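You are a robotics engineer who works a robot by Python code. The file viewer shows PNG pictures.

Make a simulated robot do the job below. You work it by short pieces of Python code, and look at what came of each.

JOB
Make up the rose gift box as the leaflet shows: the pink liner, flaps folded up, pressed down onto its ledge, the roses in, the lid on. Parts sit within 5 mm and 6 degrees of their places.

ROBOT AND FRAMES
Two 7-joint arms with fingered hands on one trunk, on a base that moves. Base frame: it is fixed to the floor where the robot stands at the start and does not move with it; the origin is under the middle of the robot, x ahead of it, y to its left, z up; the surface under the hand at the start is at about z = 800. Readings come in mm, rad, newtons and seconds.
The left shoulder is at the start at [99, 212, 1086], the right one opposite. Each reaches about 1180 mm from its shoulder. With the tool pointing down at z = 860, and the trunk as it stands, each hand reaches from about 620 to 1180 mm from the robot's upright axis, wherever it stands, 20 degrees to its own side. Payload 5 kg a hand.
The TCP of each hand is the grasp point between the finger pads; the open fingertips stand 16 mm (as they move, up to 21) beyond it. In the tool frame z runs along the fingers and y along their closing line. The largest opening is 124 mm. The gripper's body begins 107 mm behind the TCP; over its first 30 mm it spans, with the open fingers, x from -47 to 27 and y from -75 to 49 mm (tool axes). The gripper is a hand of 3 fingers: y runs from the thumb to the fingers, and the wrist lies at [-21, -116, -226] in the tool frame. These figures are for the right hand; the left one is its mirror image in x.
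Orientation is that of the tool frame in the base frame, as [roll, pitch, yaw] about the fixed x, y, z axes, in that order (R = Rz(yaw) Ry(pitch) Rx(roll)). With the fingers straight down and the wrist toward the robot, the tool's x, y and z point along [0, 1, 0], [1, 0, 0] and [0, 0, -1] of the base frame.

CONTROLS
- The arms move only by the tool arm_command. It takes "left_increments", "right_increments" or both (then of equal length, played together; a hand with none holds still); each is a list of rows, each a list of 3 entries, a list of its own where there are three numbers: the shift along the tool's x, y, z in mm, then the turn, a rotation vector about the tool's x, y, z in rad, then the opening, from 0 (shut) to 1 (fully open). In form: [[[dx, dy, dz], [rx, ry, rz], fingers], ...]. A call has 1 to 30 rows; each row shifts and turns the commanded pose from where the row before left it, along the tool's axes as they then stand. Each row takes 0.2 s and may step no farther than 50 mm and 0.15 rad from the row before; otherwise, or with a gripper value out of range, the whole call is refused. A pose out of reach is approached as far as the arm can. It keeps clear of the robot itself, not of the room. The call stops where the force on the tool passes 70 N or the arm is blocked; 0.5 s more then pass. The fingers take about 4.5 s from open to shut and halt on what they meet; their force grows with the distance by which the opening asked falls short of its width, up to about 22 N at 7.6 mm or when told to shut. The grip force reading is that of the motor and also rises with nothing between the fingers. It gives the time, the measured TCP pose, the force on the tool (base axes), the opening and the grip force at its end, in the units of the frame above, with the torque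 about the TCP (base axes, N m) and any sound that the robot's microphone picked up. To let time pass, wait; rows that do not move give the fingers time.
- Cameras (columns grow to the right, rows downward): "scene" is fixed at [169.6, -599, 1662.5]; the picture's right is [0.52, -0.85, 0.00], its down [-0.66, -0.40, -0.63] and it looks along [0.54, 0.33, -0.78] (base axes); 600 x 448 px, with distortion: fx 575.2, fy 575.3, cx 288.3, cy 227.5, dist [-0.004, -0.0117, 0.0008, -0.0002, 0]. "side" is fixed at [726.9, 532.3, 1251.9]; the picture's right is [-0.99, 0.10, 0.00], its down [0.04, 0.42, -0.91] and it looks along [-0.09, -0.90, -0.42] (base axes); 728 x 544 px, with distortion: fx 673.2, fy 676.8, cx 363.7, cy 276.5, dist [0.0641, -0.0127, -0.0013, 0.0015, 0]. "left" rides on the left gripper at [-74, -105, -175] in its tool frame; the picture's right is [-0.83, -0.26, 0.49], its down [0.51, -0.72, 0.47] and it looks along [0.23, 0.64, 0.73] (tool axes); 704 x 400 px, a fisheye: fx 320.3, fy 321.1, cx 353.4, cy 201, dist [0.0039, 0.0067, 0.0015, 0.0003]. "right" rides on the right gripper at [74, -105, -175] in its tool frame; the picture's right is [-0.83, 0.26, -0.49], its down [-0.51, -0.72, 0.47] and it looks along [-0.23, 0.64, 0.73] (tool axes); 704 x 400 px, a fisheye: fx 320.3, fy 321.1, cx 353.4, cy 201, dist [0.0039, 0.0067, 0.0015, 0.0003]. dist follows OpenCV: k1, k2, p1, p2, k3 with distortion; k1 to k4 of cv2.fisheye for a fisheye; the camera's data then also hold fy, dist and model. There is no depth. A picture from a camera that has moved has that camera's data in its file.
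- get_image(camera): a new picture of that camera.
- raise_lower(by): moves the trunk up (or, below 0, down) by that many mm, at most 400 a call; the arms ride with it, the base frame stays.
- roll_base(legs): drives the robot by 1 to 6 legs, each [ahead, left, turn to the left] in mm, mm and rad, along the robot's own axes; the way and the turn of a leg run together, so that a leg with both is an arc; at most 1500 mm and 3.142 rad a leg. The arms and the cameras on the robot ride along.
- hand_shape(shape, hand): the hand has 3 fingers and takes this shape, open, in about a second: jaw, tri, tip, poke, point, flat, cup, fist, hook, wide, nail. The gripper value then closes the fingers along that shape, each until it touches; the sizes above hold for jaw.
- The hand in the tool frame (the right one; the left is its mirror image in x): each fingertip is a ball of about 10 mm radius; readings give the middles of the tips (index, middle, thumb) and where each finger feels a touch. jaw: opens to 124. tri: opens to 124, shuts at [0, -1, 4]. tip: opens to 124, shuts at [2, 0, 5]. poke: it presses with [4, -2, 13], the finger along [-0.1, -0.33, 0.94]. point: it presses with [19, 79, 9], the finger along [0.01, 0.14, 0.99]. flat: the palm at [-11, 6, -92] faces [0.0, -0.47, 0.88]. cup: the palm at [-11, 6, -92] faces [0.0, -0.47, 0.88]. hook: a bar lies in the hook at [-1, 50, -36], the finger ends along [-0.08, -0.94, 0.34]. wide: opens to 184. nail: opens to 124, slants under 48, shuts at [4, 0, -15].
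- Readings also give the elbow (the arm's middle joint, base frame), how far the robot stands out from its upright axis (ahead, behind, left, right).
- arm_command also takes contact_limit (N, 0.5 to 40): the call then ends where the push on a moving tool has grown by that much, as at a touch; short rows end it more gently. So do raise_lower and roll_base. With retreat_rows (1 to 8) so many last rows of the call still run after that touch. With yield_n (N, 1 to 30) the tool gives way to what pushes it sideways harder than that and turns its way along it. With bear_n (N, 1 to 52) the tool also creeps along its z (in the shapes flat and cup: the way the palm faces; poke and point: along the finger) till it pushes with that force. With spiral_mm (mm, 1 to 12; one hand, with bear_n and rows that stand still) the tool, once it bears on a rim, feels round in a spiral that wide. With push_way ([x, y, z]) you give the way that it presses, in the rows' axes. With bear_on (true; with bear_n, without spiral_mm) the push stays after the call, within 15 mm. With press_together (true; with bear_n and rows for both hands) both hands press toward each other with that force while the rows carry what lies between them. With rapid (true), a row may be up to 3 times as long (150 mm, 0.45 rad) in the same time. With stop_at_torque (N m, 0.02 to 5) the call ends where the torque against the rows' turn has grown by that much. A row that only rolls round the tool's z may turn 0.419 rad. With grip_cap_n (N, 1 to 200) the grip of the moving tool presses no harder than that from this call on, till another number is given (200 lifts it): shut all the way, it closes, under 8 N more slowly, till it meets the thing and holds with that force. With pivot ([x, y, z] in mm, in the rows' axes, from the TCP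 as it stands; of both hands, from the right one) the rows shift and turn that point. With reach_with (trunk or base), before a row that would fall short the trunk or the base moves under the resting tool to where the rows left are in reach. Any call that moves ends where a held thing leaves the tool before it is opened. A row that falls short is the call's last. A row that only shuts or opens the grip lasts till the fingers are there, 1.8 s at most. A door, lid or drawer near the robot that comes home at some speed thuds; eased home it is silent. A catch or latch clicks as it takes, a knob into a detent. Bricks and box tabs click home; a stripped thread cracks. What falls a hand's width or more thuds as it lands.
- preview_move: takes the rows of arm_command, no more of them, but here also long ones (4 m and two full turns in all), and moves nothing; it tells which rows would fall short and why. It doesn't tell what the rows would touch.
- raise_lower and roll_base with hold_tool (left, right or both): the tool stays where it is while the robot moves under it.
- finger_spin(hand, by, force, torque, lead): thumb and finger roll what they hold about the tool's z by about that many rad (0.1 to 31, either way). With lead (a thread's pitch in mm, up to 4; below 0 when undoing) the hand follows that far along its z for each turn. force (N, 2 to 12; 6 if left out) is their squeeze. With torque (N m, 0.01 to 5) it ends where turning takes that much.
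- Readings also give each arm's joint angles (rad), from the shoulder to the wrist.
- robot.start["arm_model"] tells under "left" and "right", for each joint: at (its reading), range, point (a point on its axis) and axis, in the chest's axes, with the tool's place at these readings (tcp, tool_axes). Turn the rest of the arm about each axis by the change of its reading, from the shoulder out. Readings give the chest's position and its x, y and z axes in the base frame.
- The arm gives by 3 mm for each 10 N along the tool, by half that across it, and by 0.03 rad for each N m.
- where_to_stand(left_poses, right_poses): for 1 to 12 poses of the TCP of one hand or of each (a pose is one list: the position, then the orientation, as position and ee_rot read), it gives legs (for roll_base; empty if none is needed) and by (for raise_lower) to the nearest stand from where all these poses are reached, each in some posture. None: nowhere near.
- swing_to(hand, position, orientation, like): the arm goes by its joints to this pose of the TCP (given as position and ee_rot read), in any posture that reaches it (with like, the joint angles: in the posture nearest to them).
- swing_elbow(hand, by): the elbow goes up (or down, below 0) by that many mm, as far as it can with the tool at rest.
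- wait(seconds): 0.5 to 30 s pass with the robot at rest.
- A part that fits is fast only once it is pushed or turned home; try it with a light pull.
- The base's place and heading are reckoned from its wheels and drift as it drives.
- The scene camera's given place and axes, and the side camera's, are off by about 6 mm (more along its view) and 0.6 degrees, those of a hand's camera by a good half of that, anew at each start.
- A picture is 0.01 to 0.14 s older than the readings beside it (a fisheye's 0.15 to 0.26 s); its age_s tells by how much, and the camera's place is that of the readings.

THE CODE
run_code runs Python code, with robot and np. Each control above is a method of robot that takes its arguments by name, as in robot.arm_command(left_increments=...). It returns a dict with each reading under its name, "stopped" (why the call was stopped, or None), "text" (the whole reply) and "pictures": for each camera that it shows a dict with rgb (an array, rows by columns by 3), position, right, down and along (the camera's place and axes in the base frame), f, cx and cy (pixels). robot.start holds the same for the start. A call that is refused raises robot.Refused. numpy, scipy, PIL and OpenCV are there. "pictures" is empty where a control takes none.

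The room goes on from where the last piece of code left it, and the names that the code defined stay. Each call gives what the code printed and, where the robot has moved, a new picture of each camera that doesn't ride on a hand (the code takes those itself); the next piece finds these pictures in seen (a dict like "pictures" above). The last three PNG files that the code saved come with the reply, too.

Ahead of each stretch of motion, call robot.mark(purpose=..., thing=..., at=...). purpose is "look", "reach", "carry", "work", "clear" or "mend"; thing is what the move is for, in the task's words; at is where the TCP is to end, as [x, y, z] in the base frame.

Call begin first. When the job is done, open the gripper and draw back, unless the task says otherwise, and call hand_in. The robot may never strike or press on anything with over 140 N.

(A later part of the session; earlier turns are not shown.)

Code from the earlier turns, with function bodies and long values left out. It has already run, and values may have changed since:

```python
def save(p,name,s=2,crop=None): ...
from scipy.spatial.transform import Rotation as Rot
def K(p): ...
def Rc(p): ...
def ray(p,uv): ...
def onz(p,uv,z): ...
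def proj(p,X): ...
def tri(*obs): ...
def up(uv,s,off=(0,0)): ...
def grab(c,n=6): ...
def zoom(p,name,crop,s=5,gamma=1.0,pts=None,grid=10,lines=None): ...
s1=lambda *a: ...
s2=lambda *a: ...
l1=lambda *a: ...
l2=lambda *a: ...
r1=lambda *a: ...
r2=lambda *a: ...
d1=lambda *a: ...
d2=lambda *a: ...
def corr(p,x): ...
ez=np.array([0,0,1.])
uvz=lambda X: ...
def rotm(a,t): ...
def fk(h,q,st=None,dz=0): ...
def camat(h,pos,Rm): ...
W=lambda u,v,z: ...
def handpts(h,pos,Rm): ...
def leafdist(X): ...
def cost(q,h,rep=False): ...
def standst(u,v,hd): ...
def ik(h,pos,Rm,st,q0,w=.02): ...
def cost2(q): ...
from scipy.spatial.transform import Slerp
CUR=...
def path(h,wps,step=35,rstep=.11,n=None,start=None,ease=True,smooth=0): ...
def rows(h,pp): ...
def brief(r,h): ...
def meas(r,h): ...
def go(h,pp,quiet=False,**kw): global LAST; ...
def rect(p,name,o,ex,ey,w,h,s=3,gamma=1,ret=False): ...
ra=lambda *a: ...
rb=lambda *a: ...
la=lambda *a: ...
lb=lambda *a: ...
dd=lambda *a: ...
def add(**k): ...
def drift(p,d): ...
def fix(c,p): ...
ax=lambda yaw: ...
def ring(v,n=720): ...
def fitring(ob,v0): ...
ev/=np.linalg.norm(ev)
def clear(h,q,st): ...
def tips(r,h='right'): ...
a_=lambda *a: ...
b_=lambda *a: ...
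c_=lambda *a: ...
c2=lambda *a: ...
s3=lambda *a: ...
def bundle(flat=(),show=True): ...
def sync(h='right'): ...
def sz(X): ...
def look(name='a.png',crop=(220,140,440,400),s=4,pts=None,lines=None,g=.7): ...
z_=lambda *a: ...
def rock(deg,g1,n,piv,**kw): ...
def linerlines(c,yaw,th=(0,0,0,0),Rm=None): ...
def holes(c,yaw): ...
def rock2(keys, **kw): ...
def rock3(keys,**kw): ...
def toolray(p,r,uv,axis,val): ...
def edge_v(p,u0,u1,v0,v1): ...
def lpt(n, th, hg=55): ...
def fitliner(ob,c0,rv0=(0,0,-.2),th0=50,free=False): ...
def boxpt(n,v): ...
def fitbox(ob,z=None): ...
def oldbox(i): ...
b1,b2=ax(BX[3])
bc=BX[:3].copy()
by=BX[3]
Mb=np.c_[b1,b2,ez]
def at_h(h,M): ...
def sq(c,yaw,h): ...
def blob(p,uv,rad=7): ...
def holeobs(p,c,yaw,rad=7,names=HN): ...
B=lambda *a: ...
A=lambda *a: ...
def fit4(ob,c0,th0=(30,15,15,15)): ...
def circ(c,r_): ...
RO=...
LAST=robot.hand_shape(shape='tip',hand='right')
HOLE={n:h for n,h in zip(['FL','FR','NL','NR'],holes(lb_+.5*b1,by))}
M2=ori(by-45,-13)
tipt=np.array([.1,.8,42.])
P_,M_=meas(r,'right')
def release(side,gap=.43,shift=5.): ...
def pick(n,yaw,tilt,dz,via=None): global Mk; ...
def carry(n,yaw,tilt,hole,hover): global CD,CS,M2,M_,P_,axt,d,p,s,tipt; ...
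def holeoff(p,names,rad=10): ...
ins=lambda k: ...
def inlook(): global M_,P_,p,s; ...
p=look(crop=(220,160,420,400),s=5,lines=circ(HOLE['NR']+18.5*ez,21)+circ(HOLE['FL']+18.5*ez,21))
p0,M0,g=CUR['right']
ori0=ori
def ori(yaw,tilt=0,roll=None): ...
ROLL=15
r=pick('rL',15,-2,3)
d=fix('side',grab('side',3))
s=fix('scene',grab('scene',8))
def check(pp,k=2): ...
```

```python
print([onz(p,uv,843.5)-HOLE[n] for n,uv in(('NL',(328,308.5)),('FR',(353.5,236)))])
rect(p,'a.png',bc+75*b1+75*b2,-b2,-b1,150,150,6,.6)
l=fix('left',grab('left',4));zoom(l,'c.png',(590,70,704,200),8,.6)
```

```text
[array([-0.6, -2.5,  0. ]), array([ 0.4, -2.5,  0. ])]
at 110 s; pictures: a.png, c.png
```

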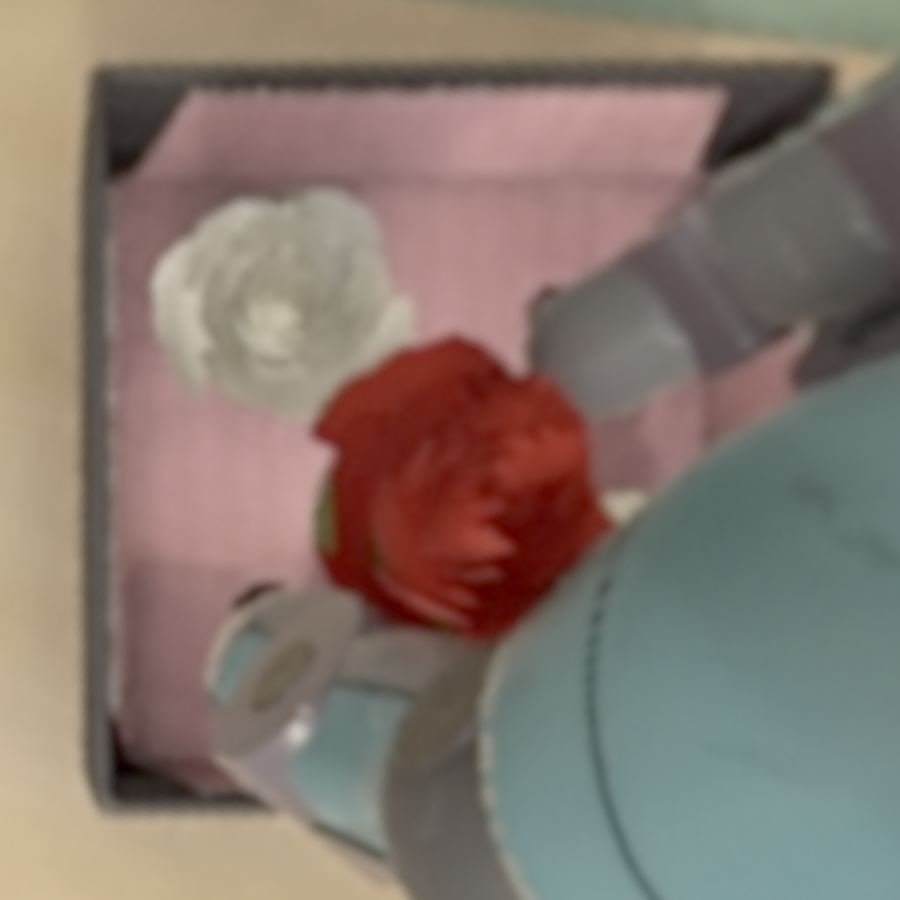

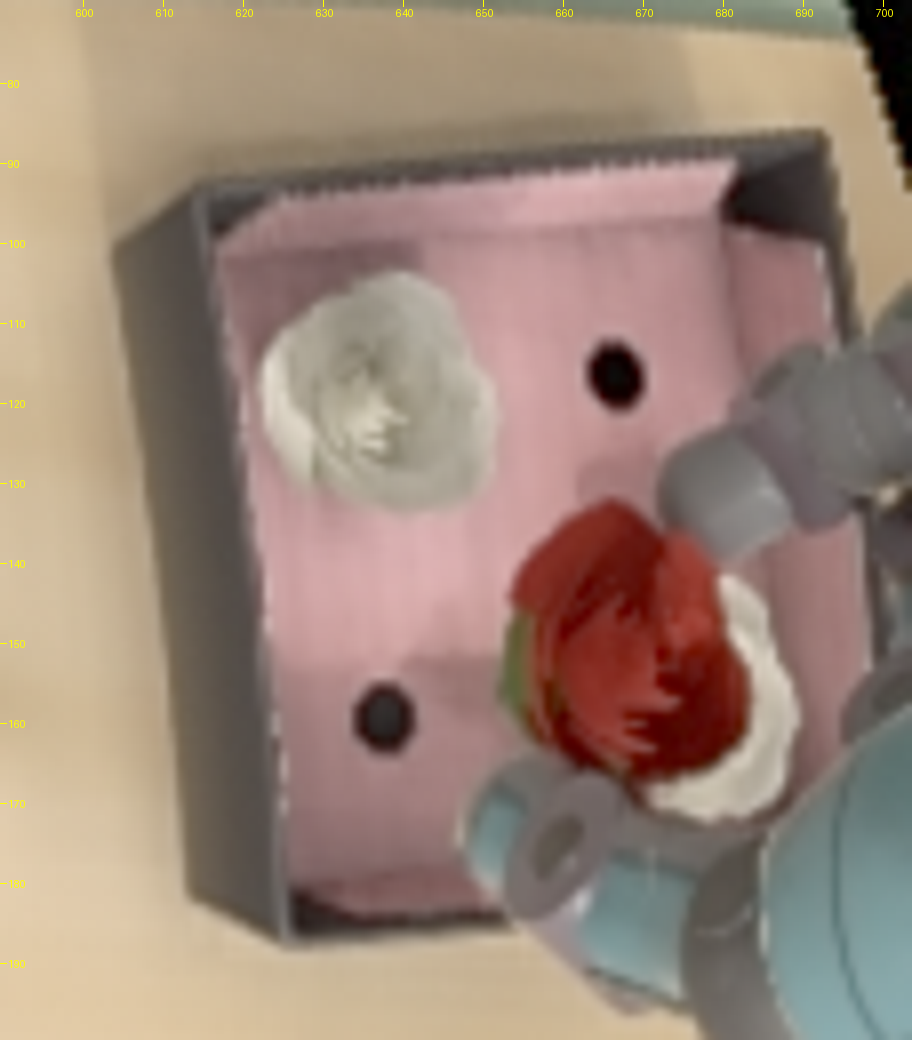

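```python
hl=HOLE['NL']+[-.8,-2.3,0]
sync();r=go('right',path('right',[(ins(-4)+ez*25,M2),(ins(-4),M2)],step=15,smooth=1),quiet=True)
r=go('right',path('right',[(ins(14),M2)],step=2.6,ease=False),contact_limit=3);print(ins(14),(tips(r)-bc)@Mb)
inlook()
```

```text
stop None t 113.0 {'position': [841.5, -515.8, 873.2], 'ee_rot': [-2.891, -0.264, 0.487], 'force': [0.4, 1.5, 1.5], 'moment': [0.0, 0.03, -0.03], 'opening': 41.7, 'grasp_force': 6.6, 'shape': 'tip', 'fingertips': [[0.9, 28.8, 4.7], [-12.2, -4.1, -70.7], [0.0, -32.6, 5.1]], 'touch': [[0.4, 22.0, 3.8], None, [1.1, -25.0, 1.9]], 'joint angles': [-0.641, 2.414, 1.183, 1.695, 1.333, -1.152, 1.784], 'elbow': [341.5, -685.5, 1188.4]} {}
[ 840.6 -516.9  874.4] [[ -1.7   2.8 -21.6]
 [-35.9  -9.6  53.3]
 [-44.6  44.4  -7.5]]
at 113 s; pictures: scene, side, a.png, c.png
```

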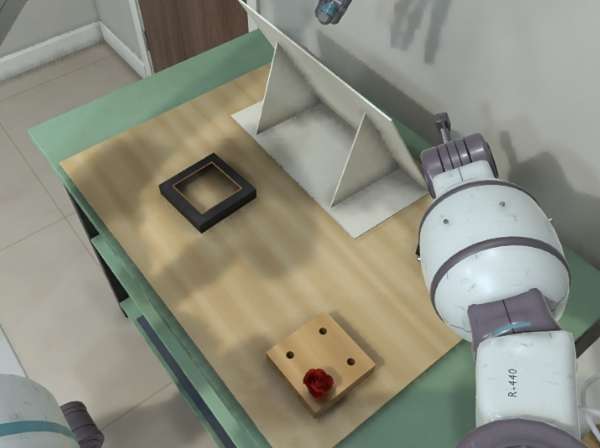

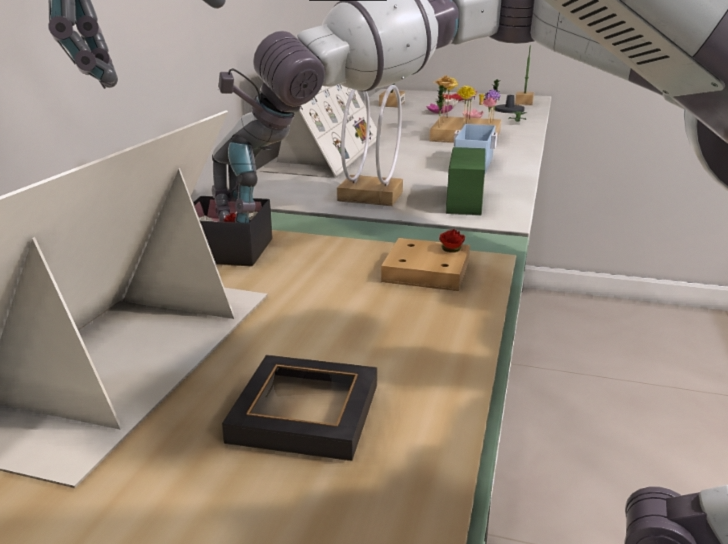

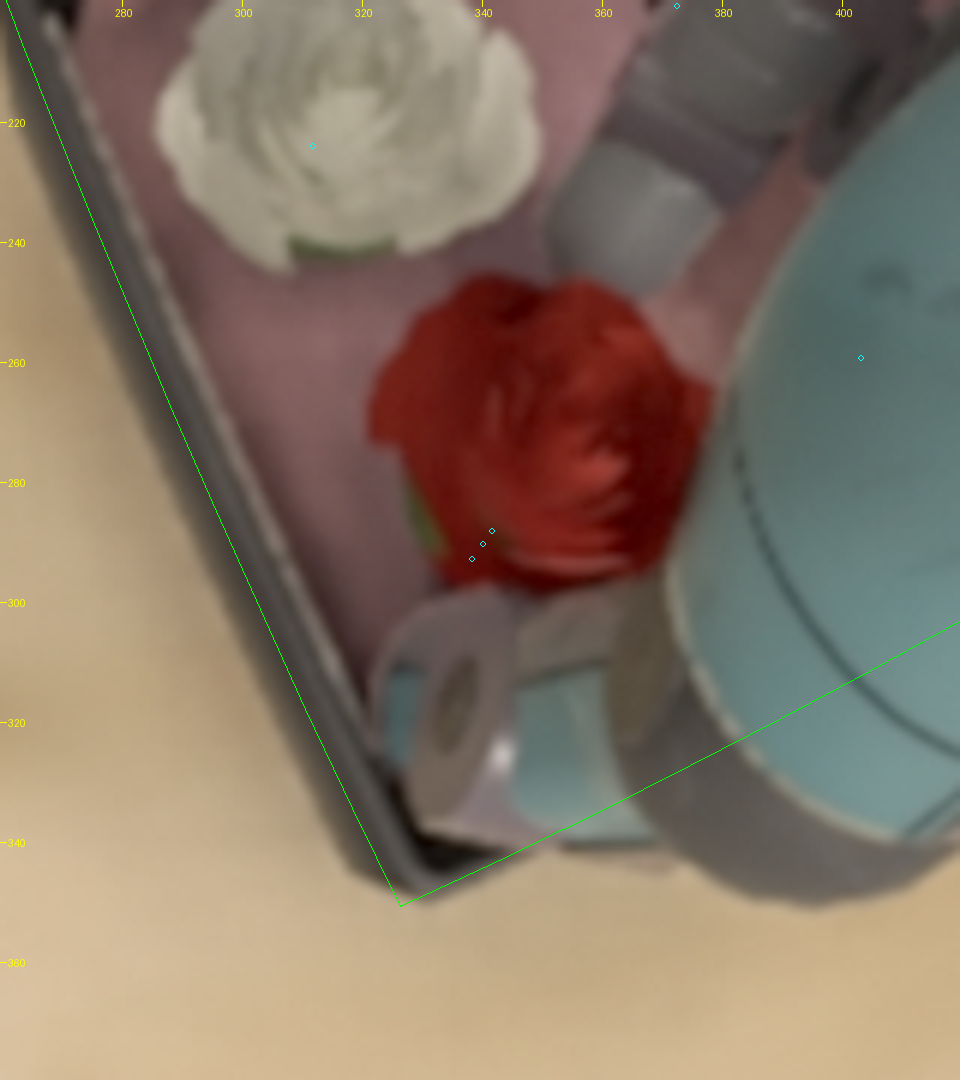

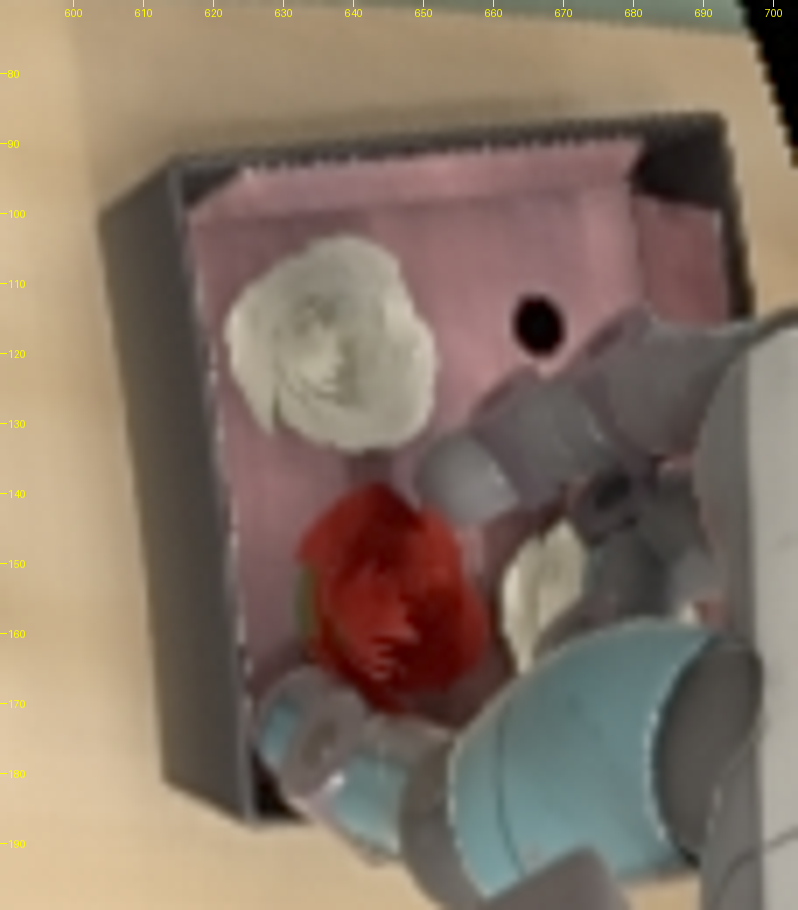

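```python
r=release(+1,gap=.42,shift=3.5)
l=fix('left',grab('left',3));zoom(l,'c.png',(590,70,704,200),8,.7)
d=fix('side',grab('side',4));zoom(d,'b.png',(180,170,280,240),10,.7,pts=[HOLE[n]+ez*32 for n in HOLE])
```

```text
stop None t 115.4 {'position': [842.0, -520.0, 933.9], 'ee_rot': [-2.894, -0.264, 0.489], 'force': [0.3, 0.3, 0.3], 'moment': [-0.03, 0.02, 0.0], 'opening': 51.7, 'grasp_force': 0.0, 'shape': 'tip', 'fingertips': [[-0.6, 35.7, 4.8], [-11.7, -4.8, -57.5], [0.1, -37.3, 3.9]], 'joint angles': [-0.583, 2.41, 1.225, 1.672, 1.401, -1.218, 1.728], 'elbow': [334.2, -682.4, 1211.3]} {}
at 115 s; pictures: scene, side, c.png, b.png
```

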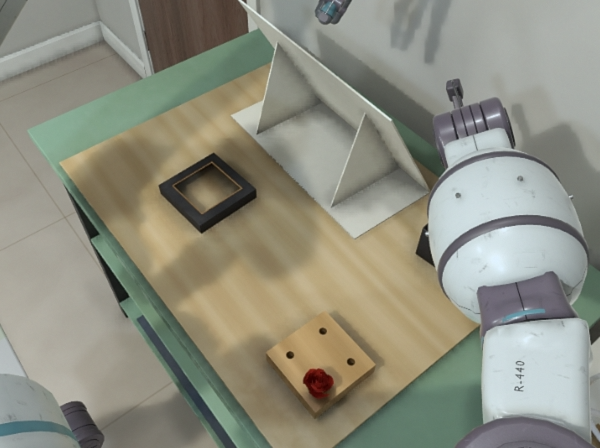

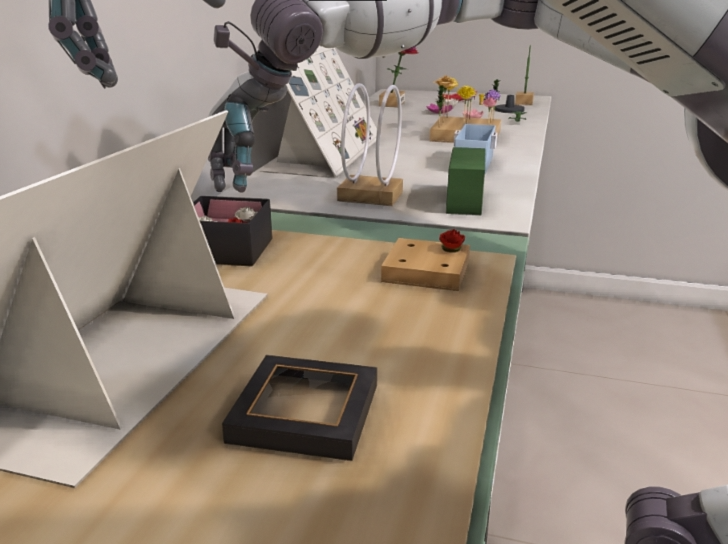

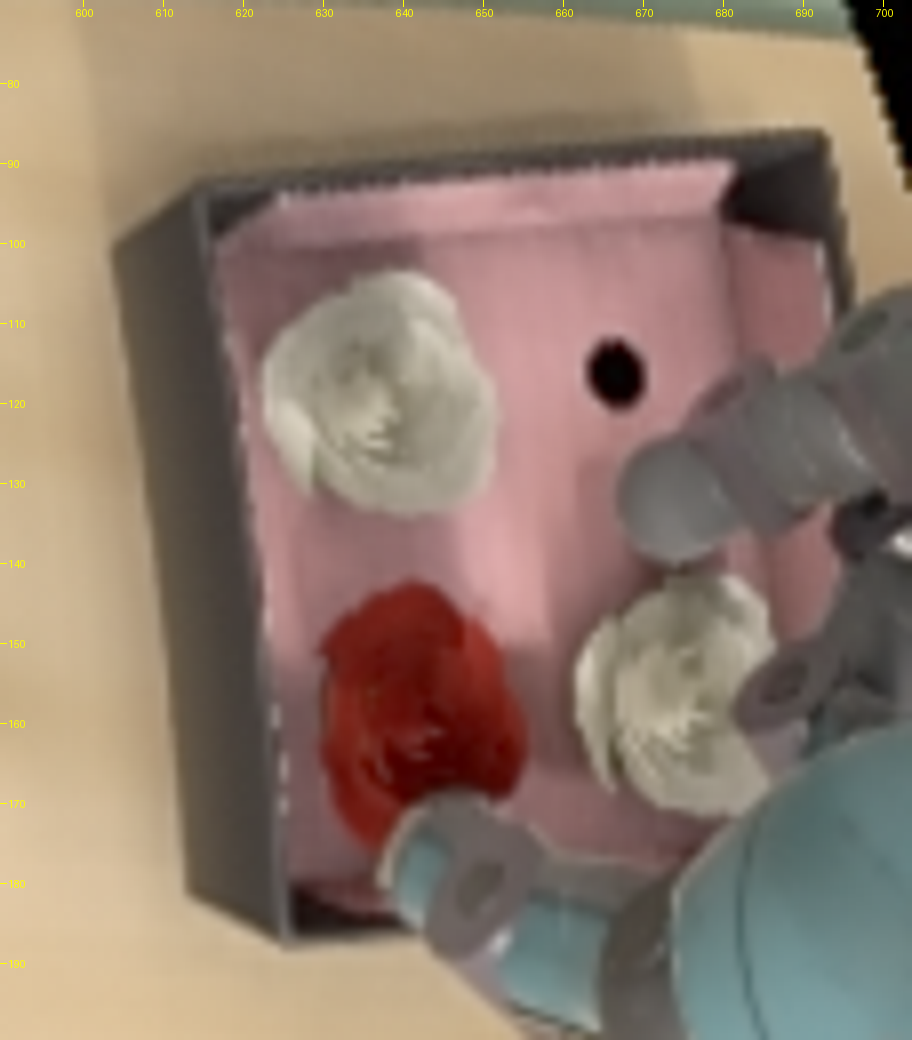

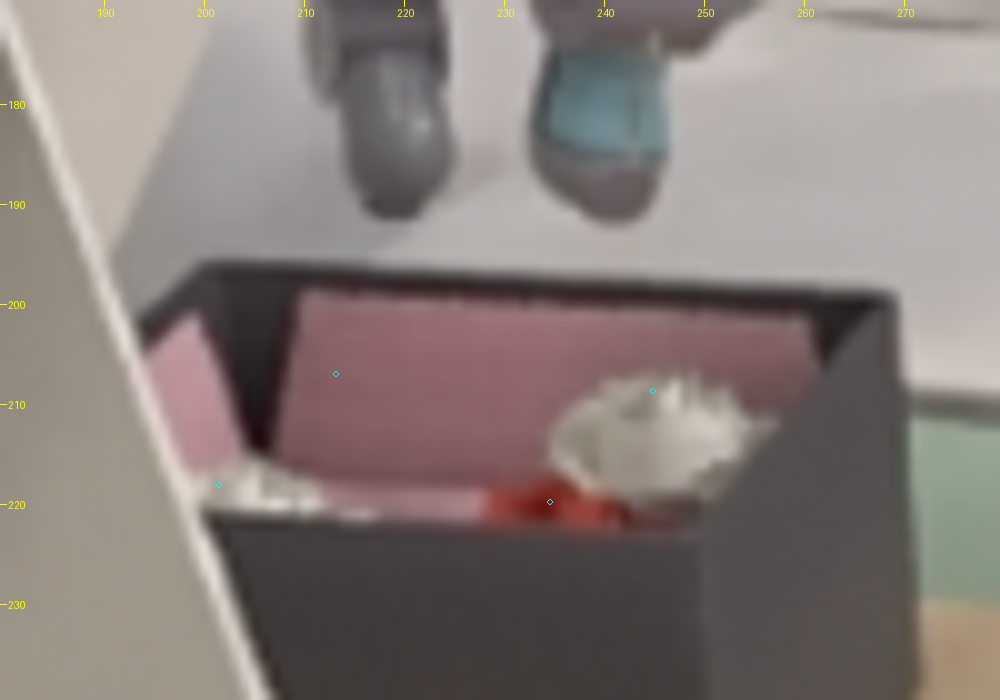

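```python
r=pick('rR',15,-4,3);look(crop=(260,180,420,380),s=5)
```

```text
{'leaf': 82, 'hoop': 163, 'green': 159, 'wall': 139, 'low': 1017} 14 every row is in reach
stop None t 120.7 {'position': [491.2, -447.9, 861.6], 'ee_rot': [-3.067, -0.258, 1.815], 'force': [-0.3, 0.0, 0.5], 'moment': [0.02, 0.0, 0.04], 'opening': 42.2, 'grasp_force': 7.1, 'shape': 'tip', 'fingertips': [[1.0, 29.8, 4.3], [-11.9, -4.6, -62.9], [0.4, -31.4, 3.0]], 'touch': [[-0.2, 23.3, 4.6], None, [1.8, -25.0, 3.1]], 'joint angles': [-0.583, 1.688, 1.169, 2.391, 1.63, -0.892, 0.347], 'elbow': [17.5, -748.3, 1107.6]} {}
[ 490.4 -448.7  860.7] [[ 519.1 -438.2  855.6]
 [ 498.  -474.7  919.5]
 [ 460.5 -455.   861.1]]
at 121 s; pictures: scene, side, a.png
```

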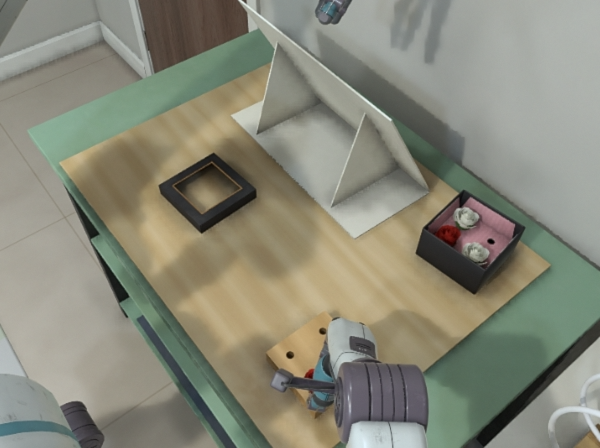

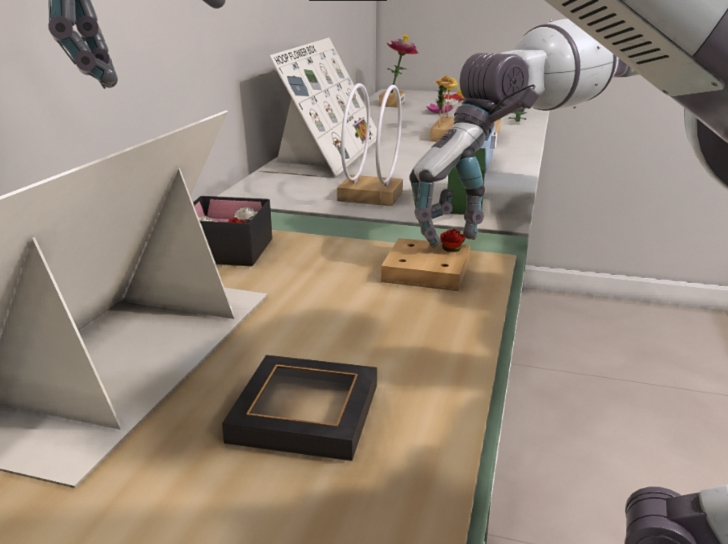

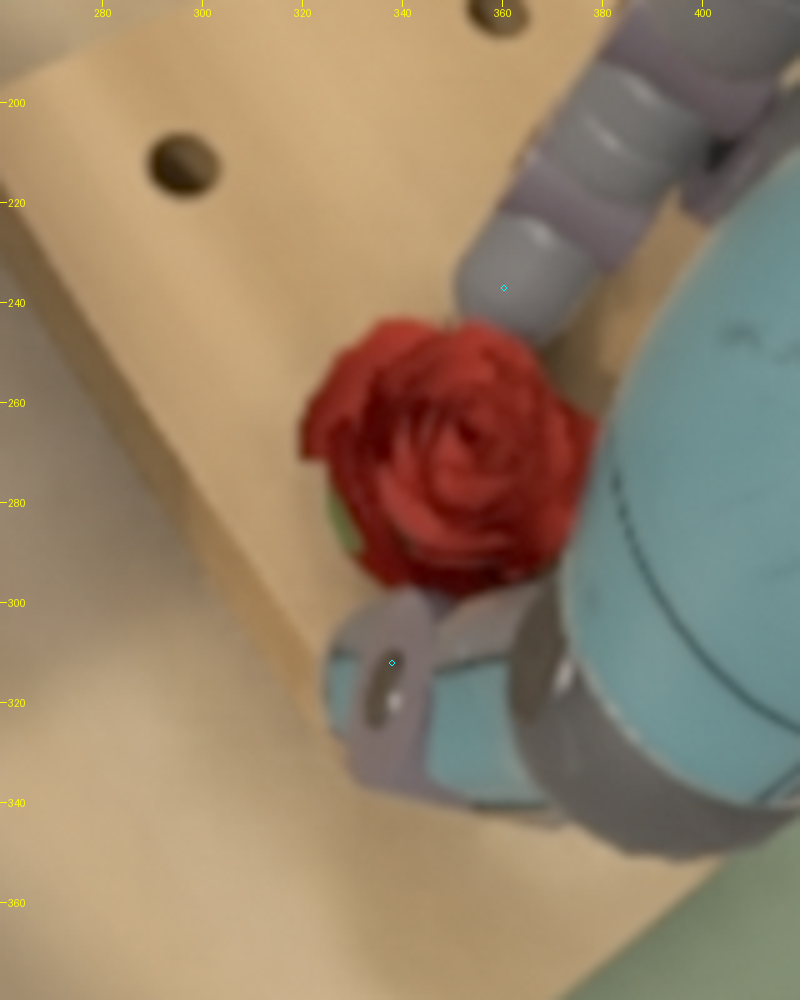

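```python
def carry2(n,yaw,tilt,hole,hover):
    global tipt,axt,M2,P_,M_,s,d,p
    sync();p0,M0,g=CUR['right'];tipt=M0.T@(RO[n]*[1,1,0]+814.5*ez-p0);axt=M0.T@(-ez);M2=ori(yaw,tilt);print(tipt)
    hv=hover-M2@tipt;end=HOLE[hole]-M2@(tipt-10*axt);sl=Slerp([0,1],Rot.from_matrix([M0,M2]))
    p1=(p0+ez*30,M0,0.)
    pp=[(p0+ez*5,M0,0.),(p0+ez*15,M0,0.),p1]+path('right',[(p0+ez*45,),(p0+ez*88+(hv-p0)*[.25,.25,0],sl(.15).as_matrix()),(hv+ez*6-(hv-p0)*[.15,.15,0]-8*ev,sl(.8).as_matrix()),(hv,M2)],step=32,rstep=.125,smooth=1,start=p1)
    assert check(pp+path('right',[(end,M2)],start=pp[-1]),1)
    robot.mark(purpose='carry',thing='red rose',at=end.tolist())
    r=go('right',pp);P_,M_=meas(r,'right');st_=[P_+M_@(tipt-k*axt) for k in(0,6.5,23.5)]
    p=fix('right',grab('right',4));d=fix('side',grab('side',6))
    u,v=proj(d,st_[1])[0].astype(int);CD=(int(u)-30,int(v)-40);zoom(d,'b.png',CD+(CD[0]+60,CD[1]+60),14,.8,pts=st_)
    zoom(p,'c.png',(260,200,400,340),7,.7,pts=st_+list(HOLE.values()));rect(p,'a.png',bc+75*b1+75*b2,-b2,-b1,150,150,6,.6)
carry2('rR',by-135,8.5,'FR',HOLE['FR']+ez*58-3*(b1-b2))
```

```text
[-11.    2.2  45.8]
{'leaf': 35, 'hoop': 124, 'green': 158, 'wall': 70, 'low': 1016} 21 every row is in reach
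stop None t 124.8 {'position': [872.0, -565.0, 943.8], 'ee_rot': [2.998, -0.258, 0.59], 'force': [-0.1, -0.3, 0.5], 'moment': [0.0, 0.04, -0.01], 'opening': 41.0, 'grasp_force': 7.1, 'shape': 'tip', 'fingertips': [[1.0, 29.8, 4.3], [-12.6, -3.0, -71.5], [-0.2, -31.8, 3.4]], 'touch': [[-0.4, 23.5, 4.6], None, [1.7, -24.1, 3.1]], 'joint angles': [-0.63, 2.41, 1.248, 1.738, 0.951, -1.272, 1.845], 'elbow': [340.5, -687.3, 1191.8]} {}
at 125 s; pictures: scene, side, b.png, c.png, a.png
```

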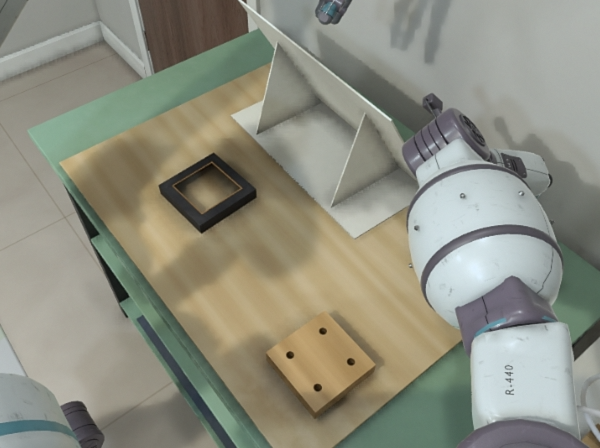

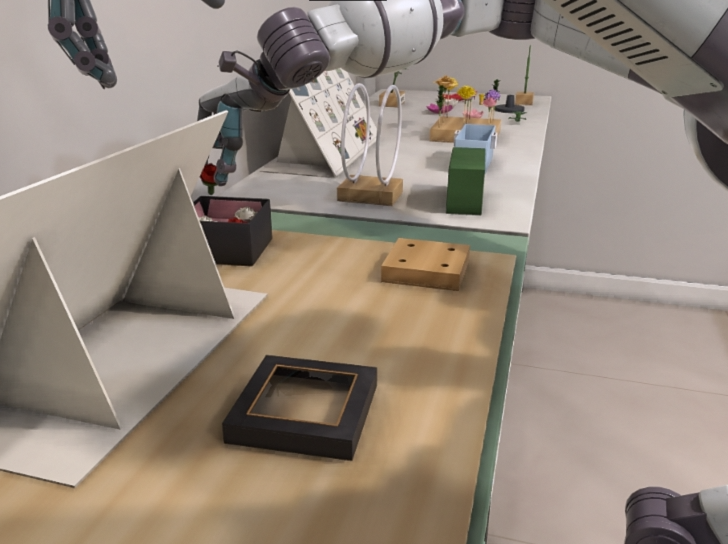

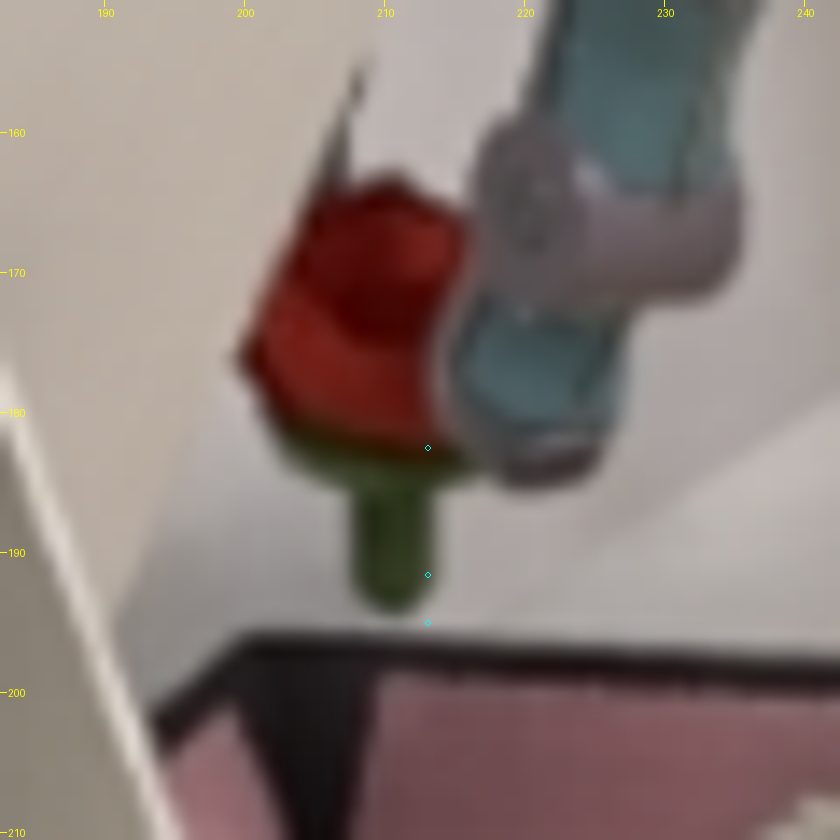

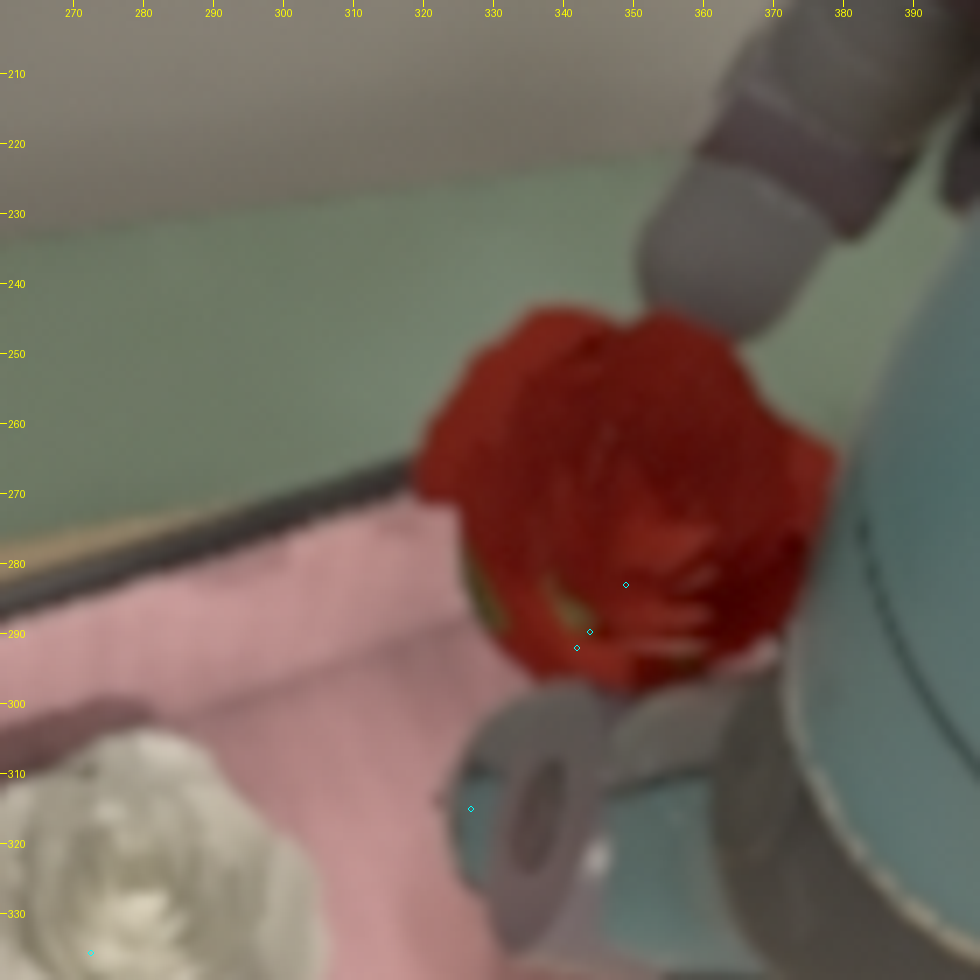

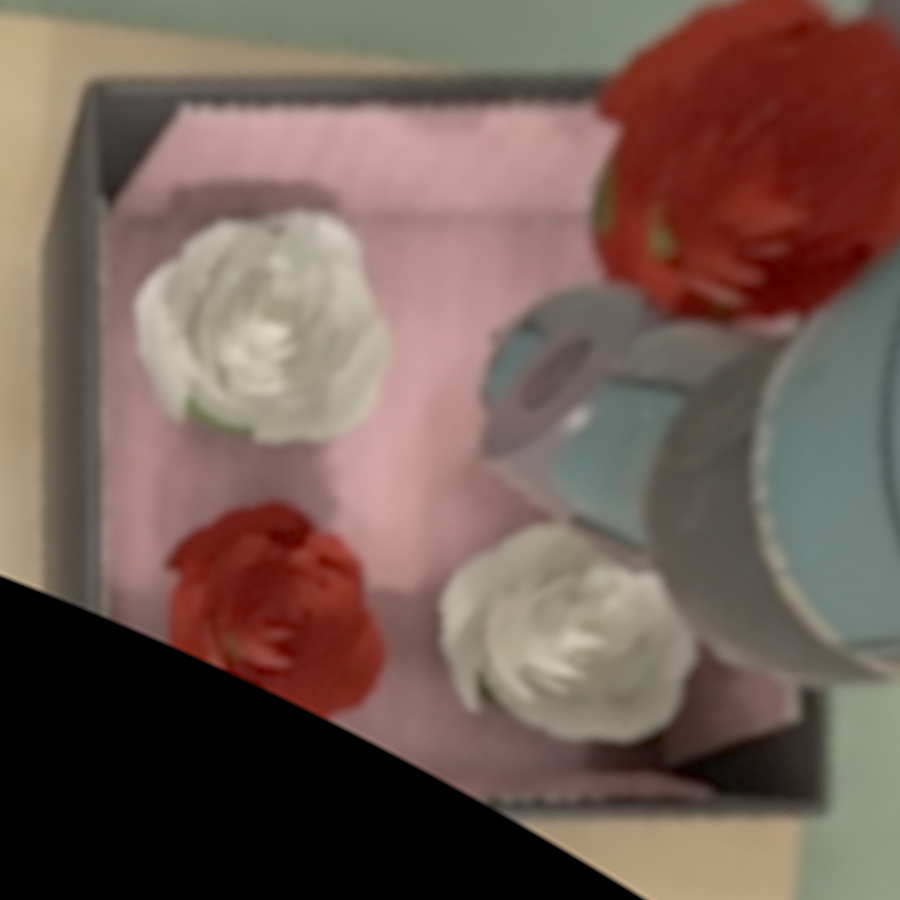

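```python
import inspect
hl=HOLE['FR']+[-3.3,-1.7,0]
sync()
robot.mark(purpose='carry',thing='red rose',at=ins(11).tolist())
r=go('right',path('right',[(ins(-4)+ez*25,M2),(ins(-4),M2)],step=15,smooth=1))
inlook()
```

```text
stop None t 126.2 {'position': [870.8, -567.3, 895.6], 'ee_rot': [2.987, -0.254, 0.595], 'force': [-0.5, 0.0, -1.0], 'moment': [0.0, 0.05, 0.02], 'opening': 41.0, 'grasp_force': 7.2, 'shape': 'tip', 'fingertips': [[1.0, 29.8, 4.3], [-12.6, -3.0, -71.5], [-0.2, -31.8, 3.4]], 'touch': [[-1.0, 23.3, 5.5], None, [1.2, -23.4, 3.0]], 'joint angles': [-0.693, 2.405, 1.225, 1.751, 0.869, -1.244, 1.899], 'elbow': [346.5, -690.4, 1170.4]} {}
at 126 s; pictures: scene, side, a.png, c.png
```

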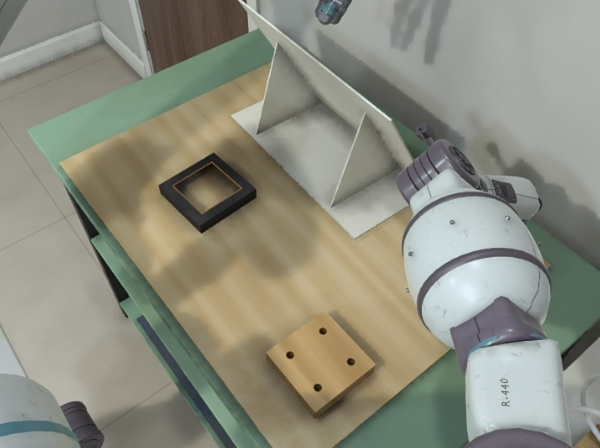

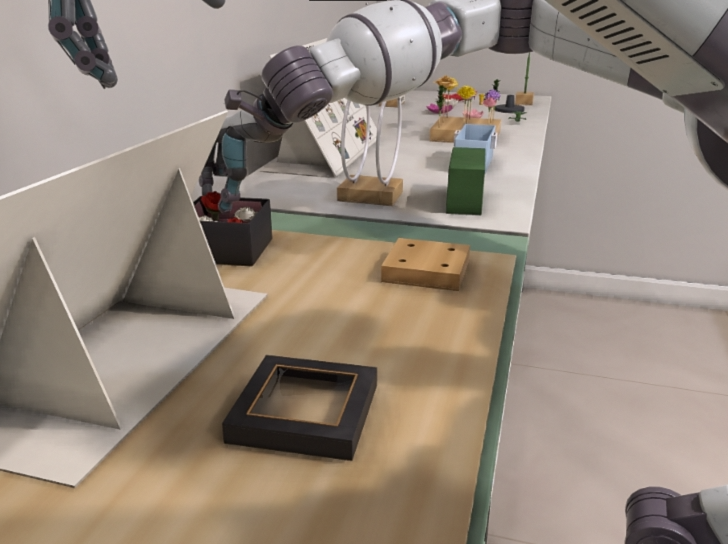

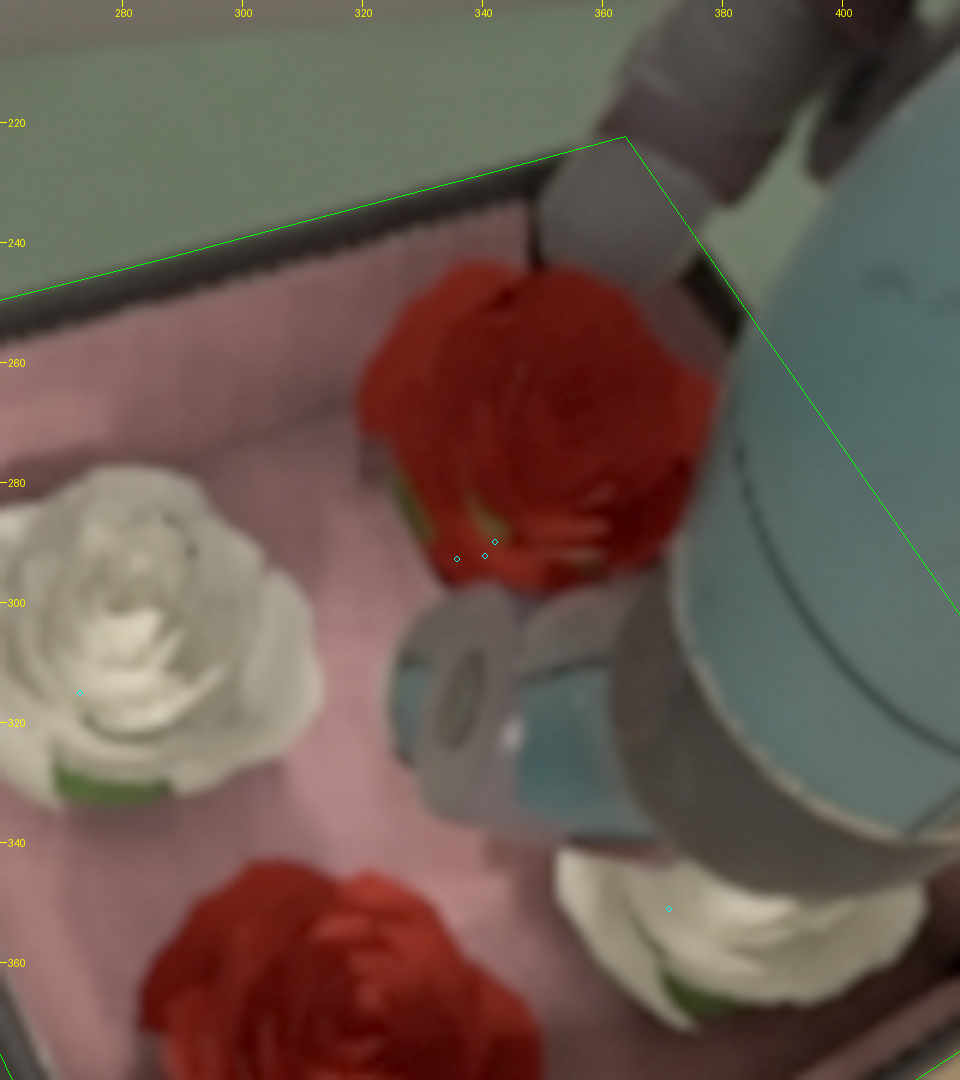

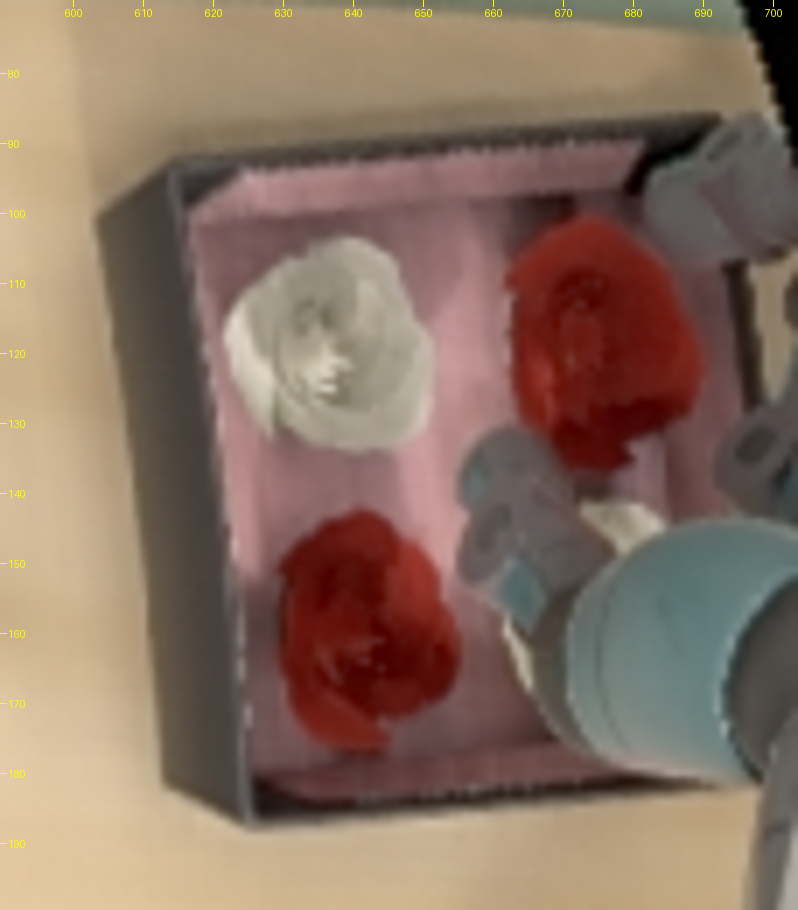

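```python
r=go('right',path('right',[(ins(11),M2)],step=2.6,ease=False),contact_limit=3)
print(ins(11));inlook()
```

```text
stop None t 127.9 {'position': [873.4, -571.2, 880.4], 'ee_rot': [2.987, -0.254, 0.593], 'force': [-0.1, 1.0, 0.2], 'moment': [0.02, -0.01, 0.01], 'opening': 41.0, 'grasp_force': 6.5, 'shape': 'tip', 'fingertips': [[1.0, 29.8, 4.3], [-12.6, -3.0, -71.5], [-0.2, -31.8, 3.4]], 'touch': [[-0.5, 22.8, 4.2], None, [1.9, -24.2, 3.1]], 'joint angles': [-0.709, 2.409, 1.215, 1.742, 0.852, -1.229, 1.913], 'elbow': [348.7, -690.9, 1162.2]} {}
[ 872.  -571.1  879. ]
at 128 s; pictures: scene, side, a.png, c.png
```

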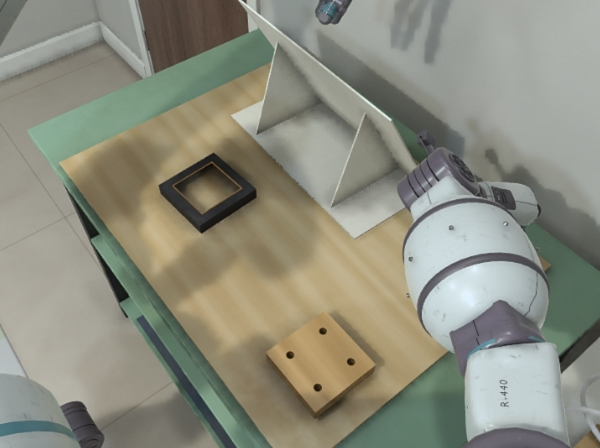

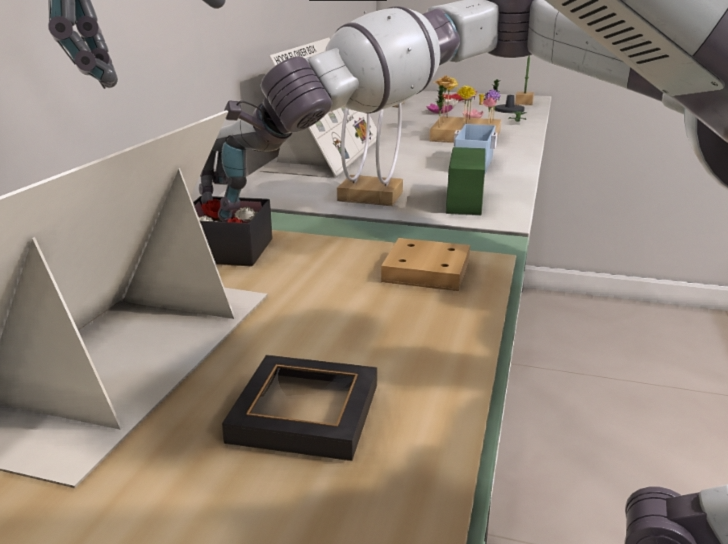

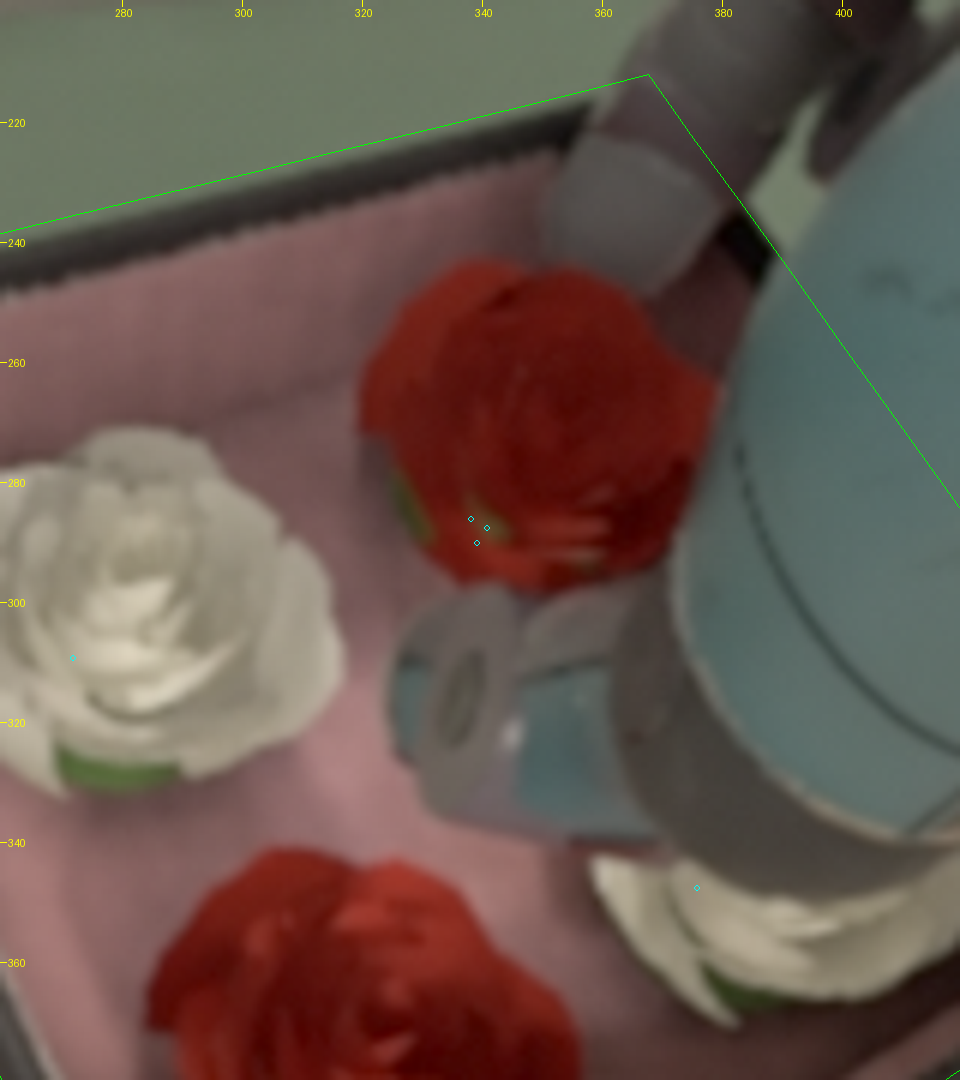

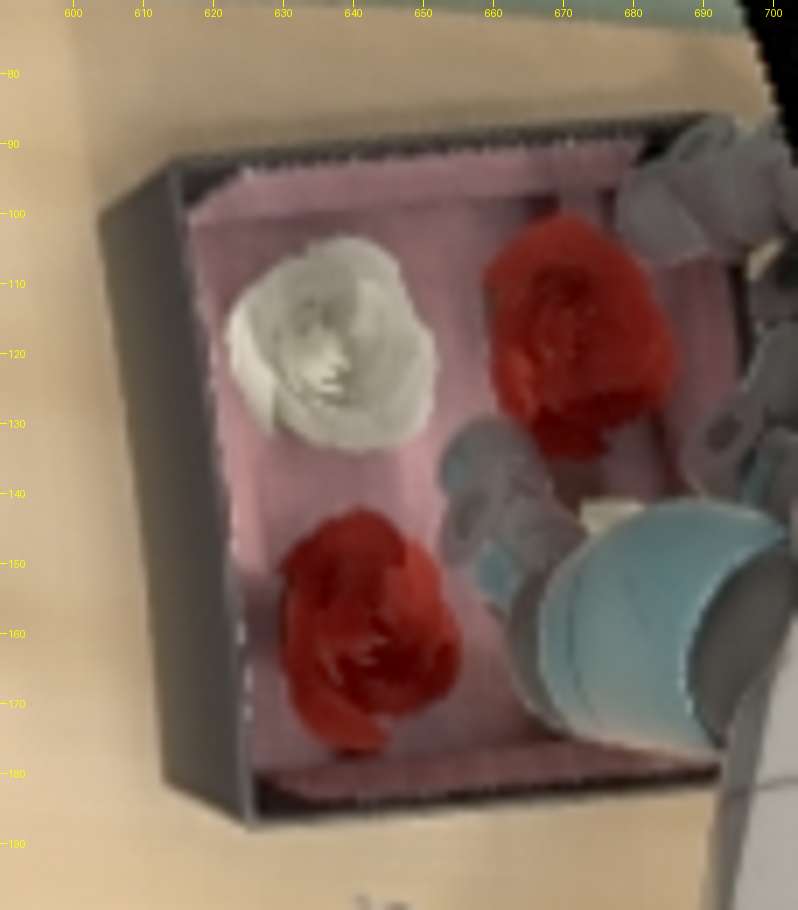

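```python
r=release(+1,gap=.405,shift=.5)
l=fix('left',grab('left',4));zoom(l,'c.png',(590,70,704,200),7,.7)
s=fix('side',grab('side',4));zoom(s,'b.png',(180,170,280,240),9,.7,pts=[h+32*ez for h in HOLE.values()])
p=look(crop=(220,220,420,400),s=5,pts=[h+25*ez for h in HOLE.values()])
```

```text
stop None t 130.8 {'position': [872.8, -570.8, 939.3], 'ee_rot': [2.987, -0.254, 0.593], 'force': [-0.2, 0.6, 0.0], 'moment': [-0.02, 0.01, 0.0], 'opening': 49.1, 'grasp_force': 0.0, 'shape': 'tip', 'fingertips': [[0.2, 34.1, 5.1], [-12.0, -5.8, -56.5], [-0.2, -36.2, 3.2]], 'joint angles': [-0.639, 2.402, 1.25, 1.74, 0.934, -1.269, 1.841], 'elbow': [339.3, -689.5, 1190.4]} {}
at 131 s; pictures: scene, side, c.png, b.png, a.png
```

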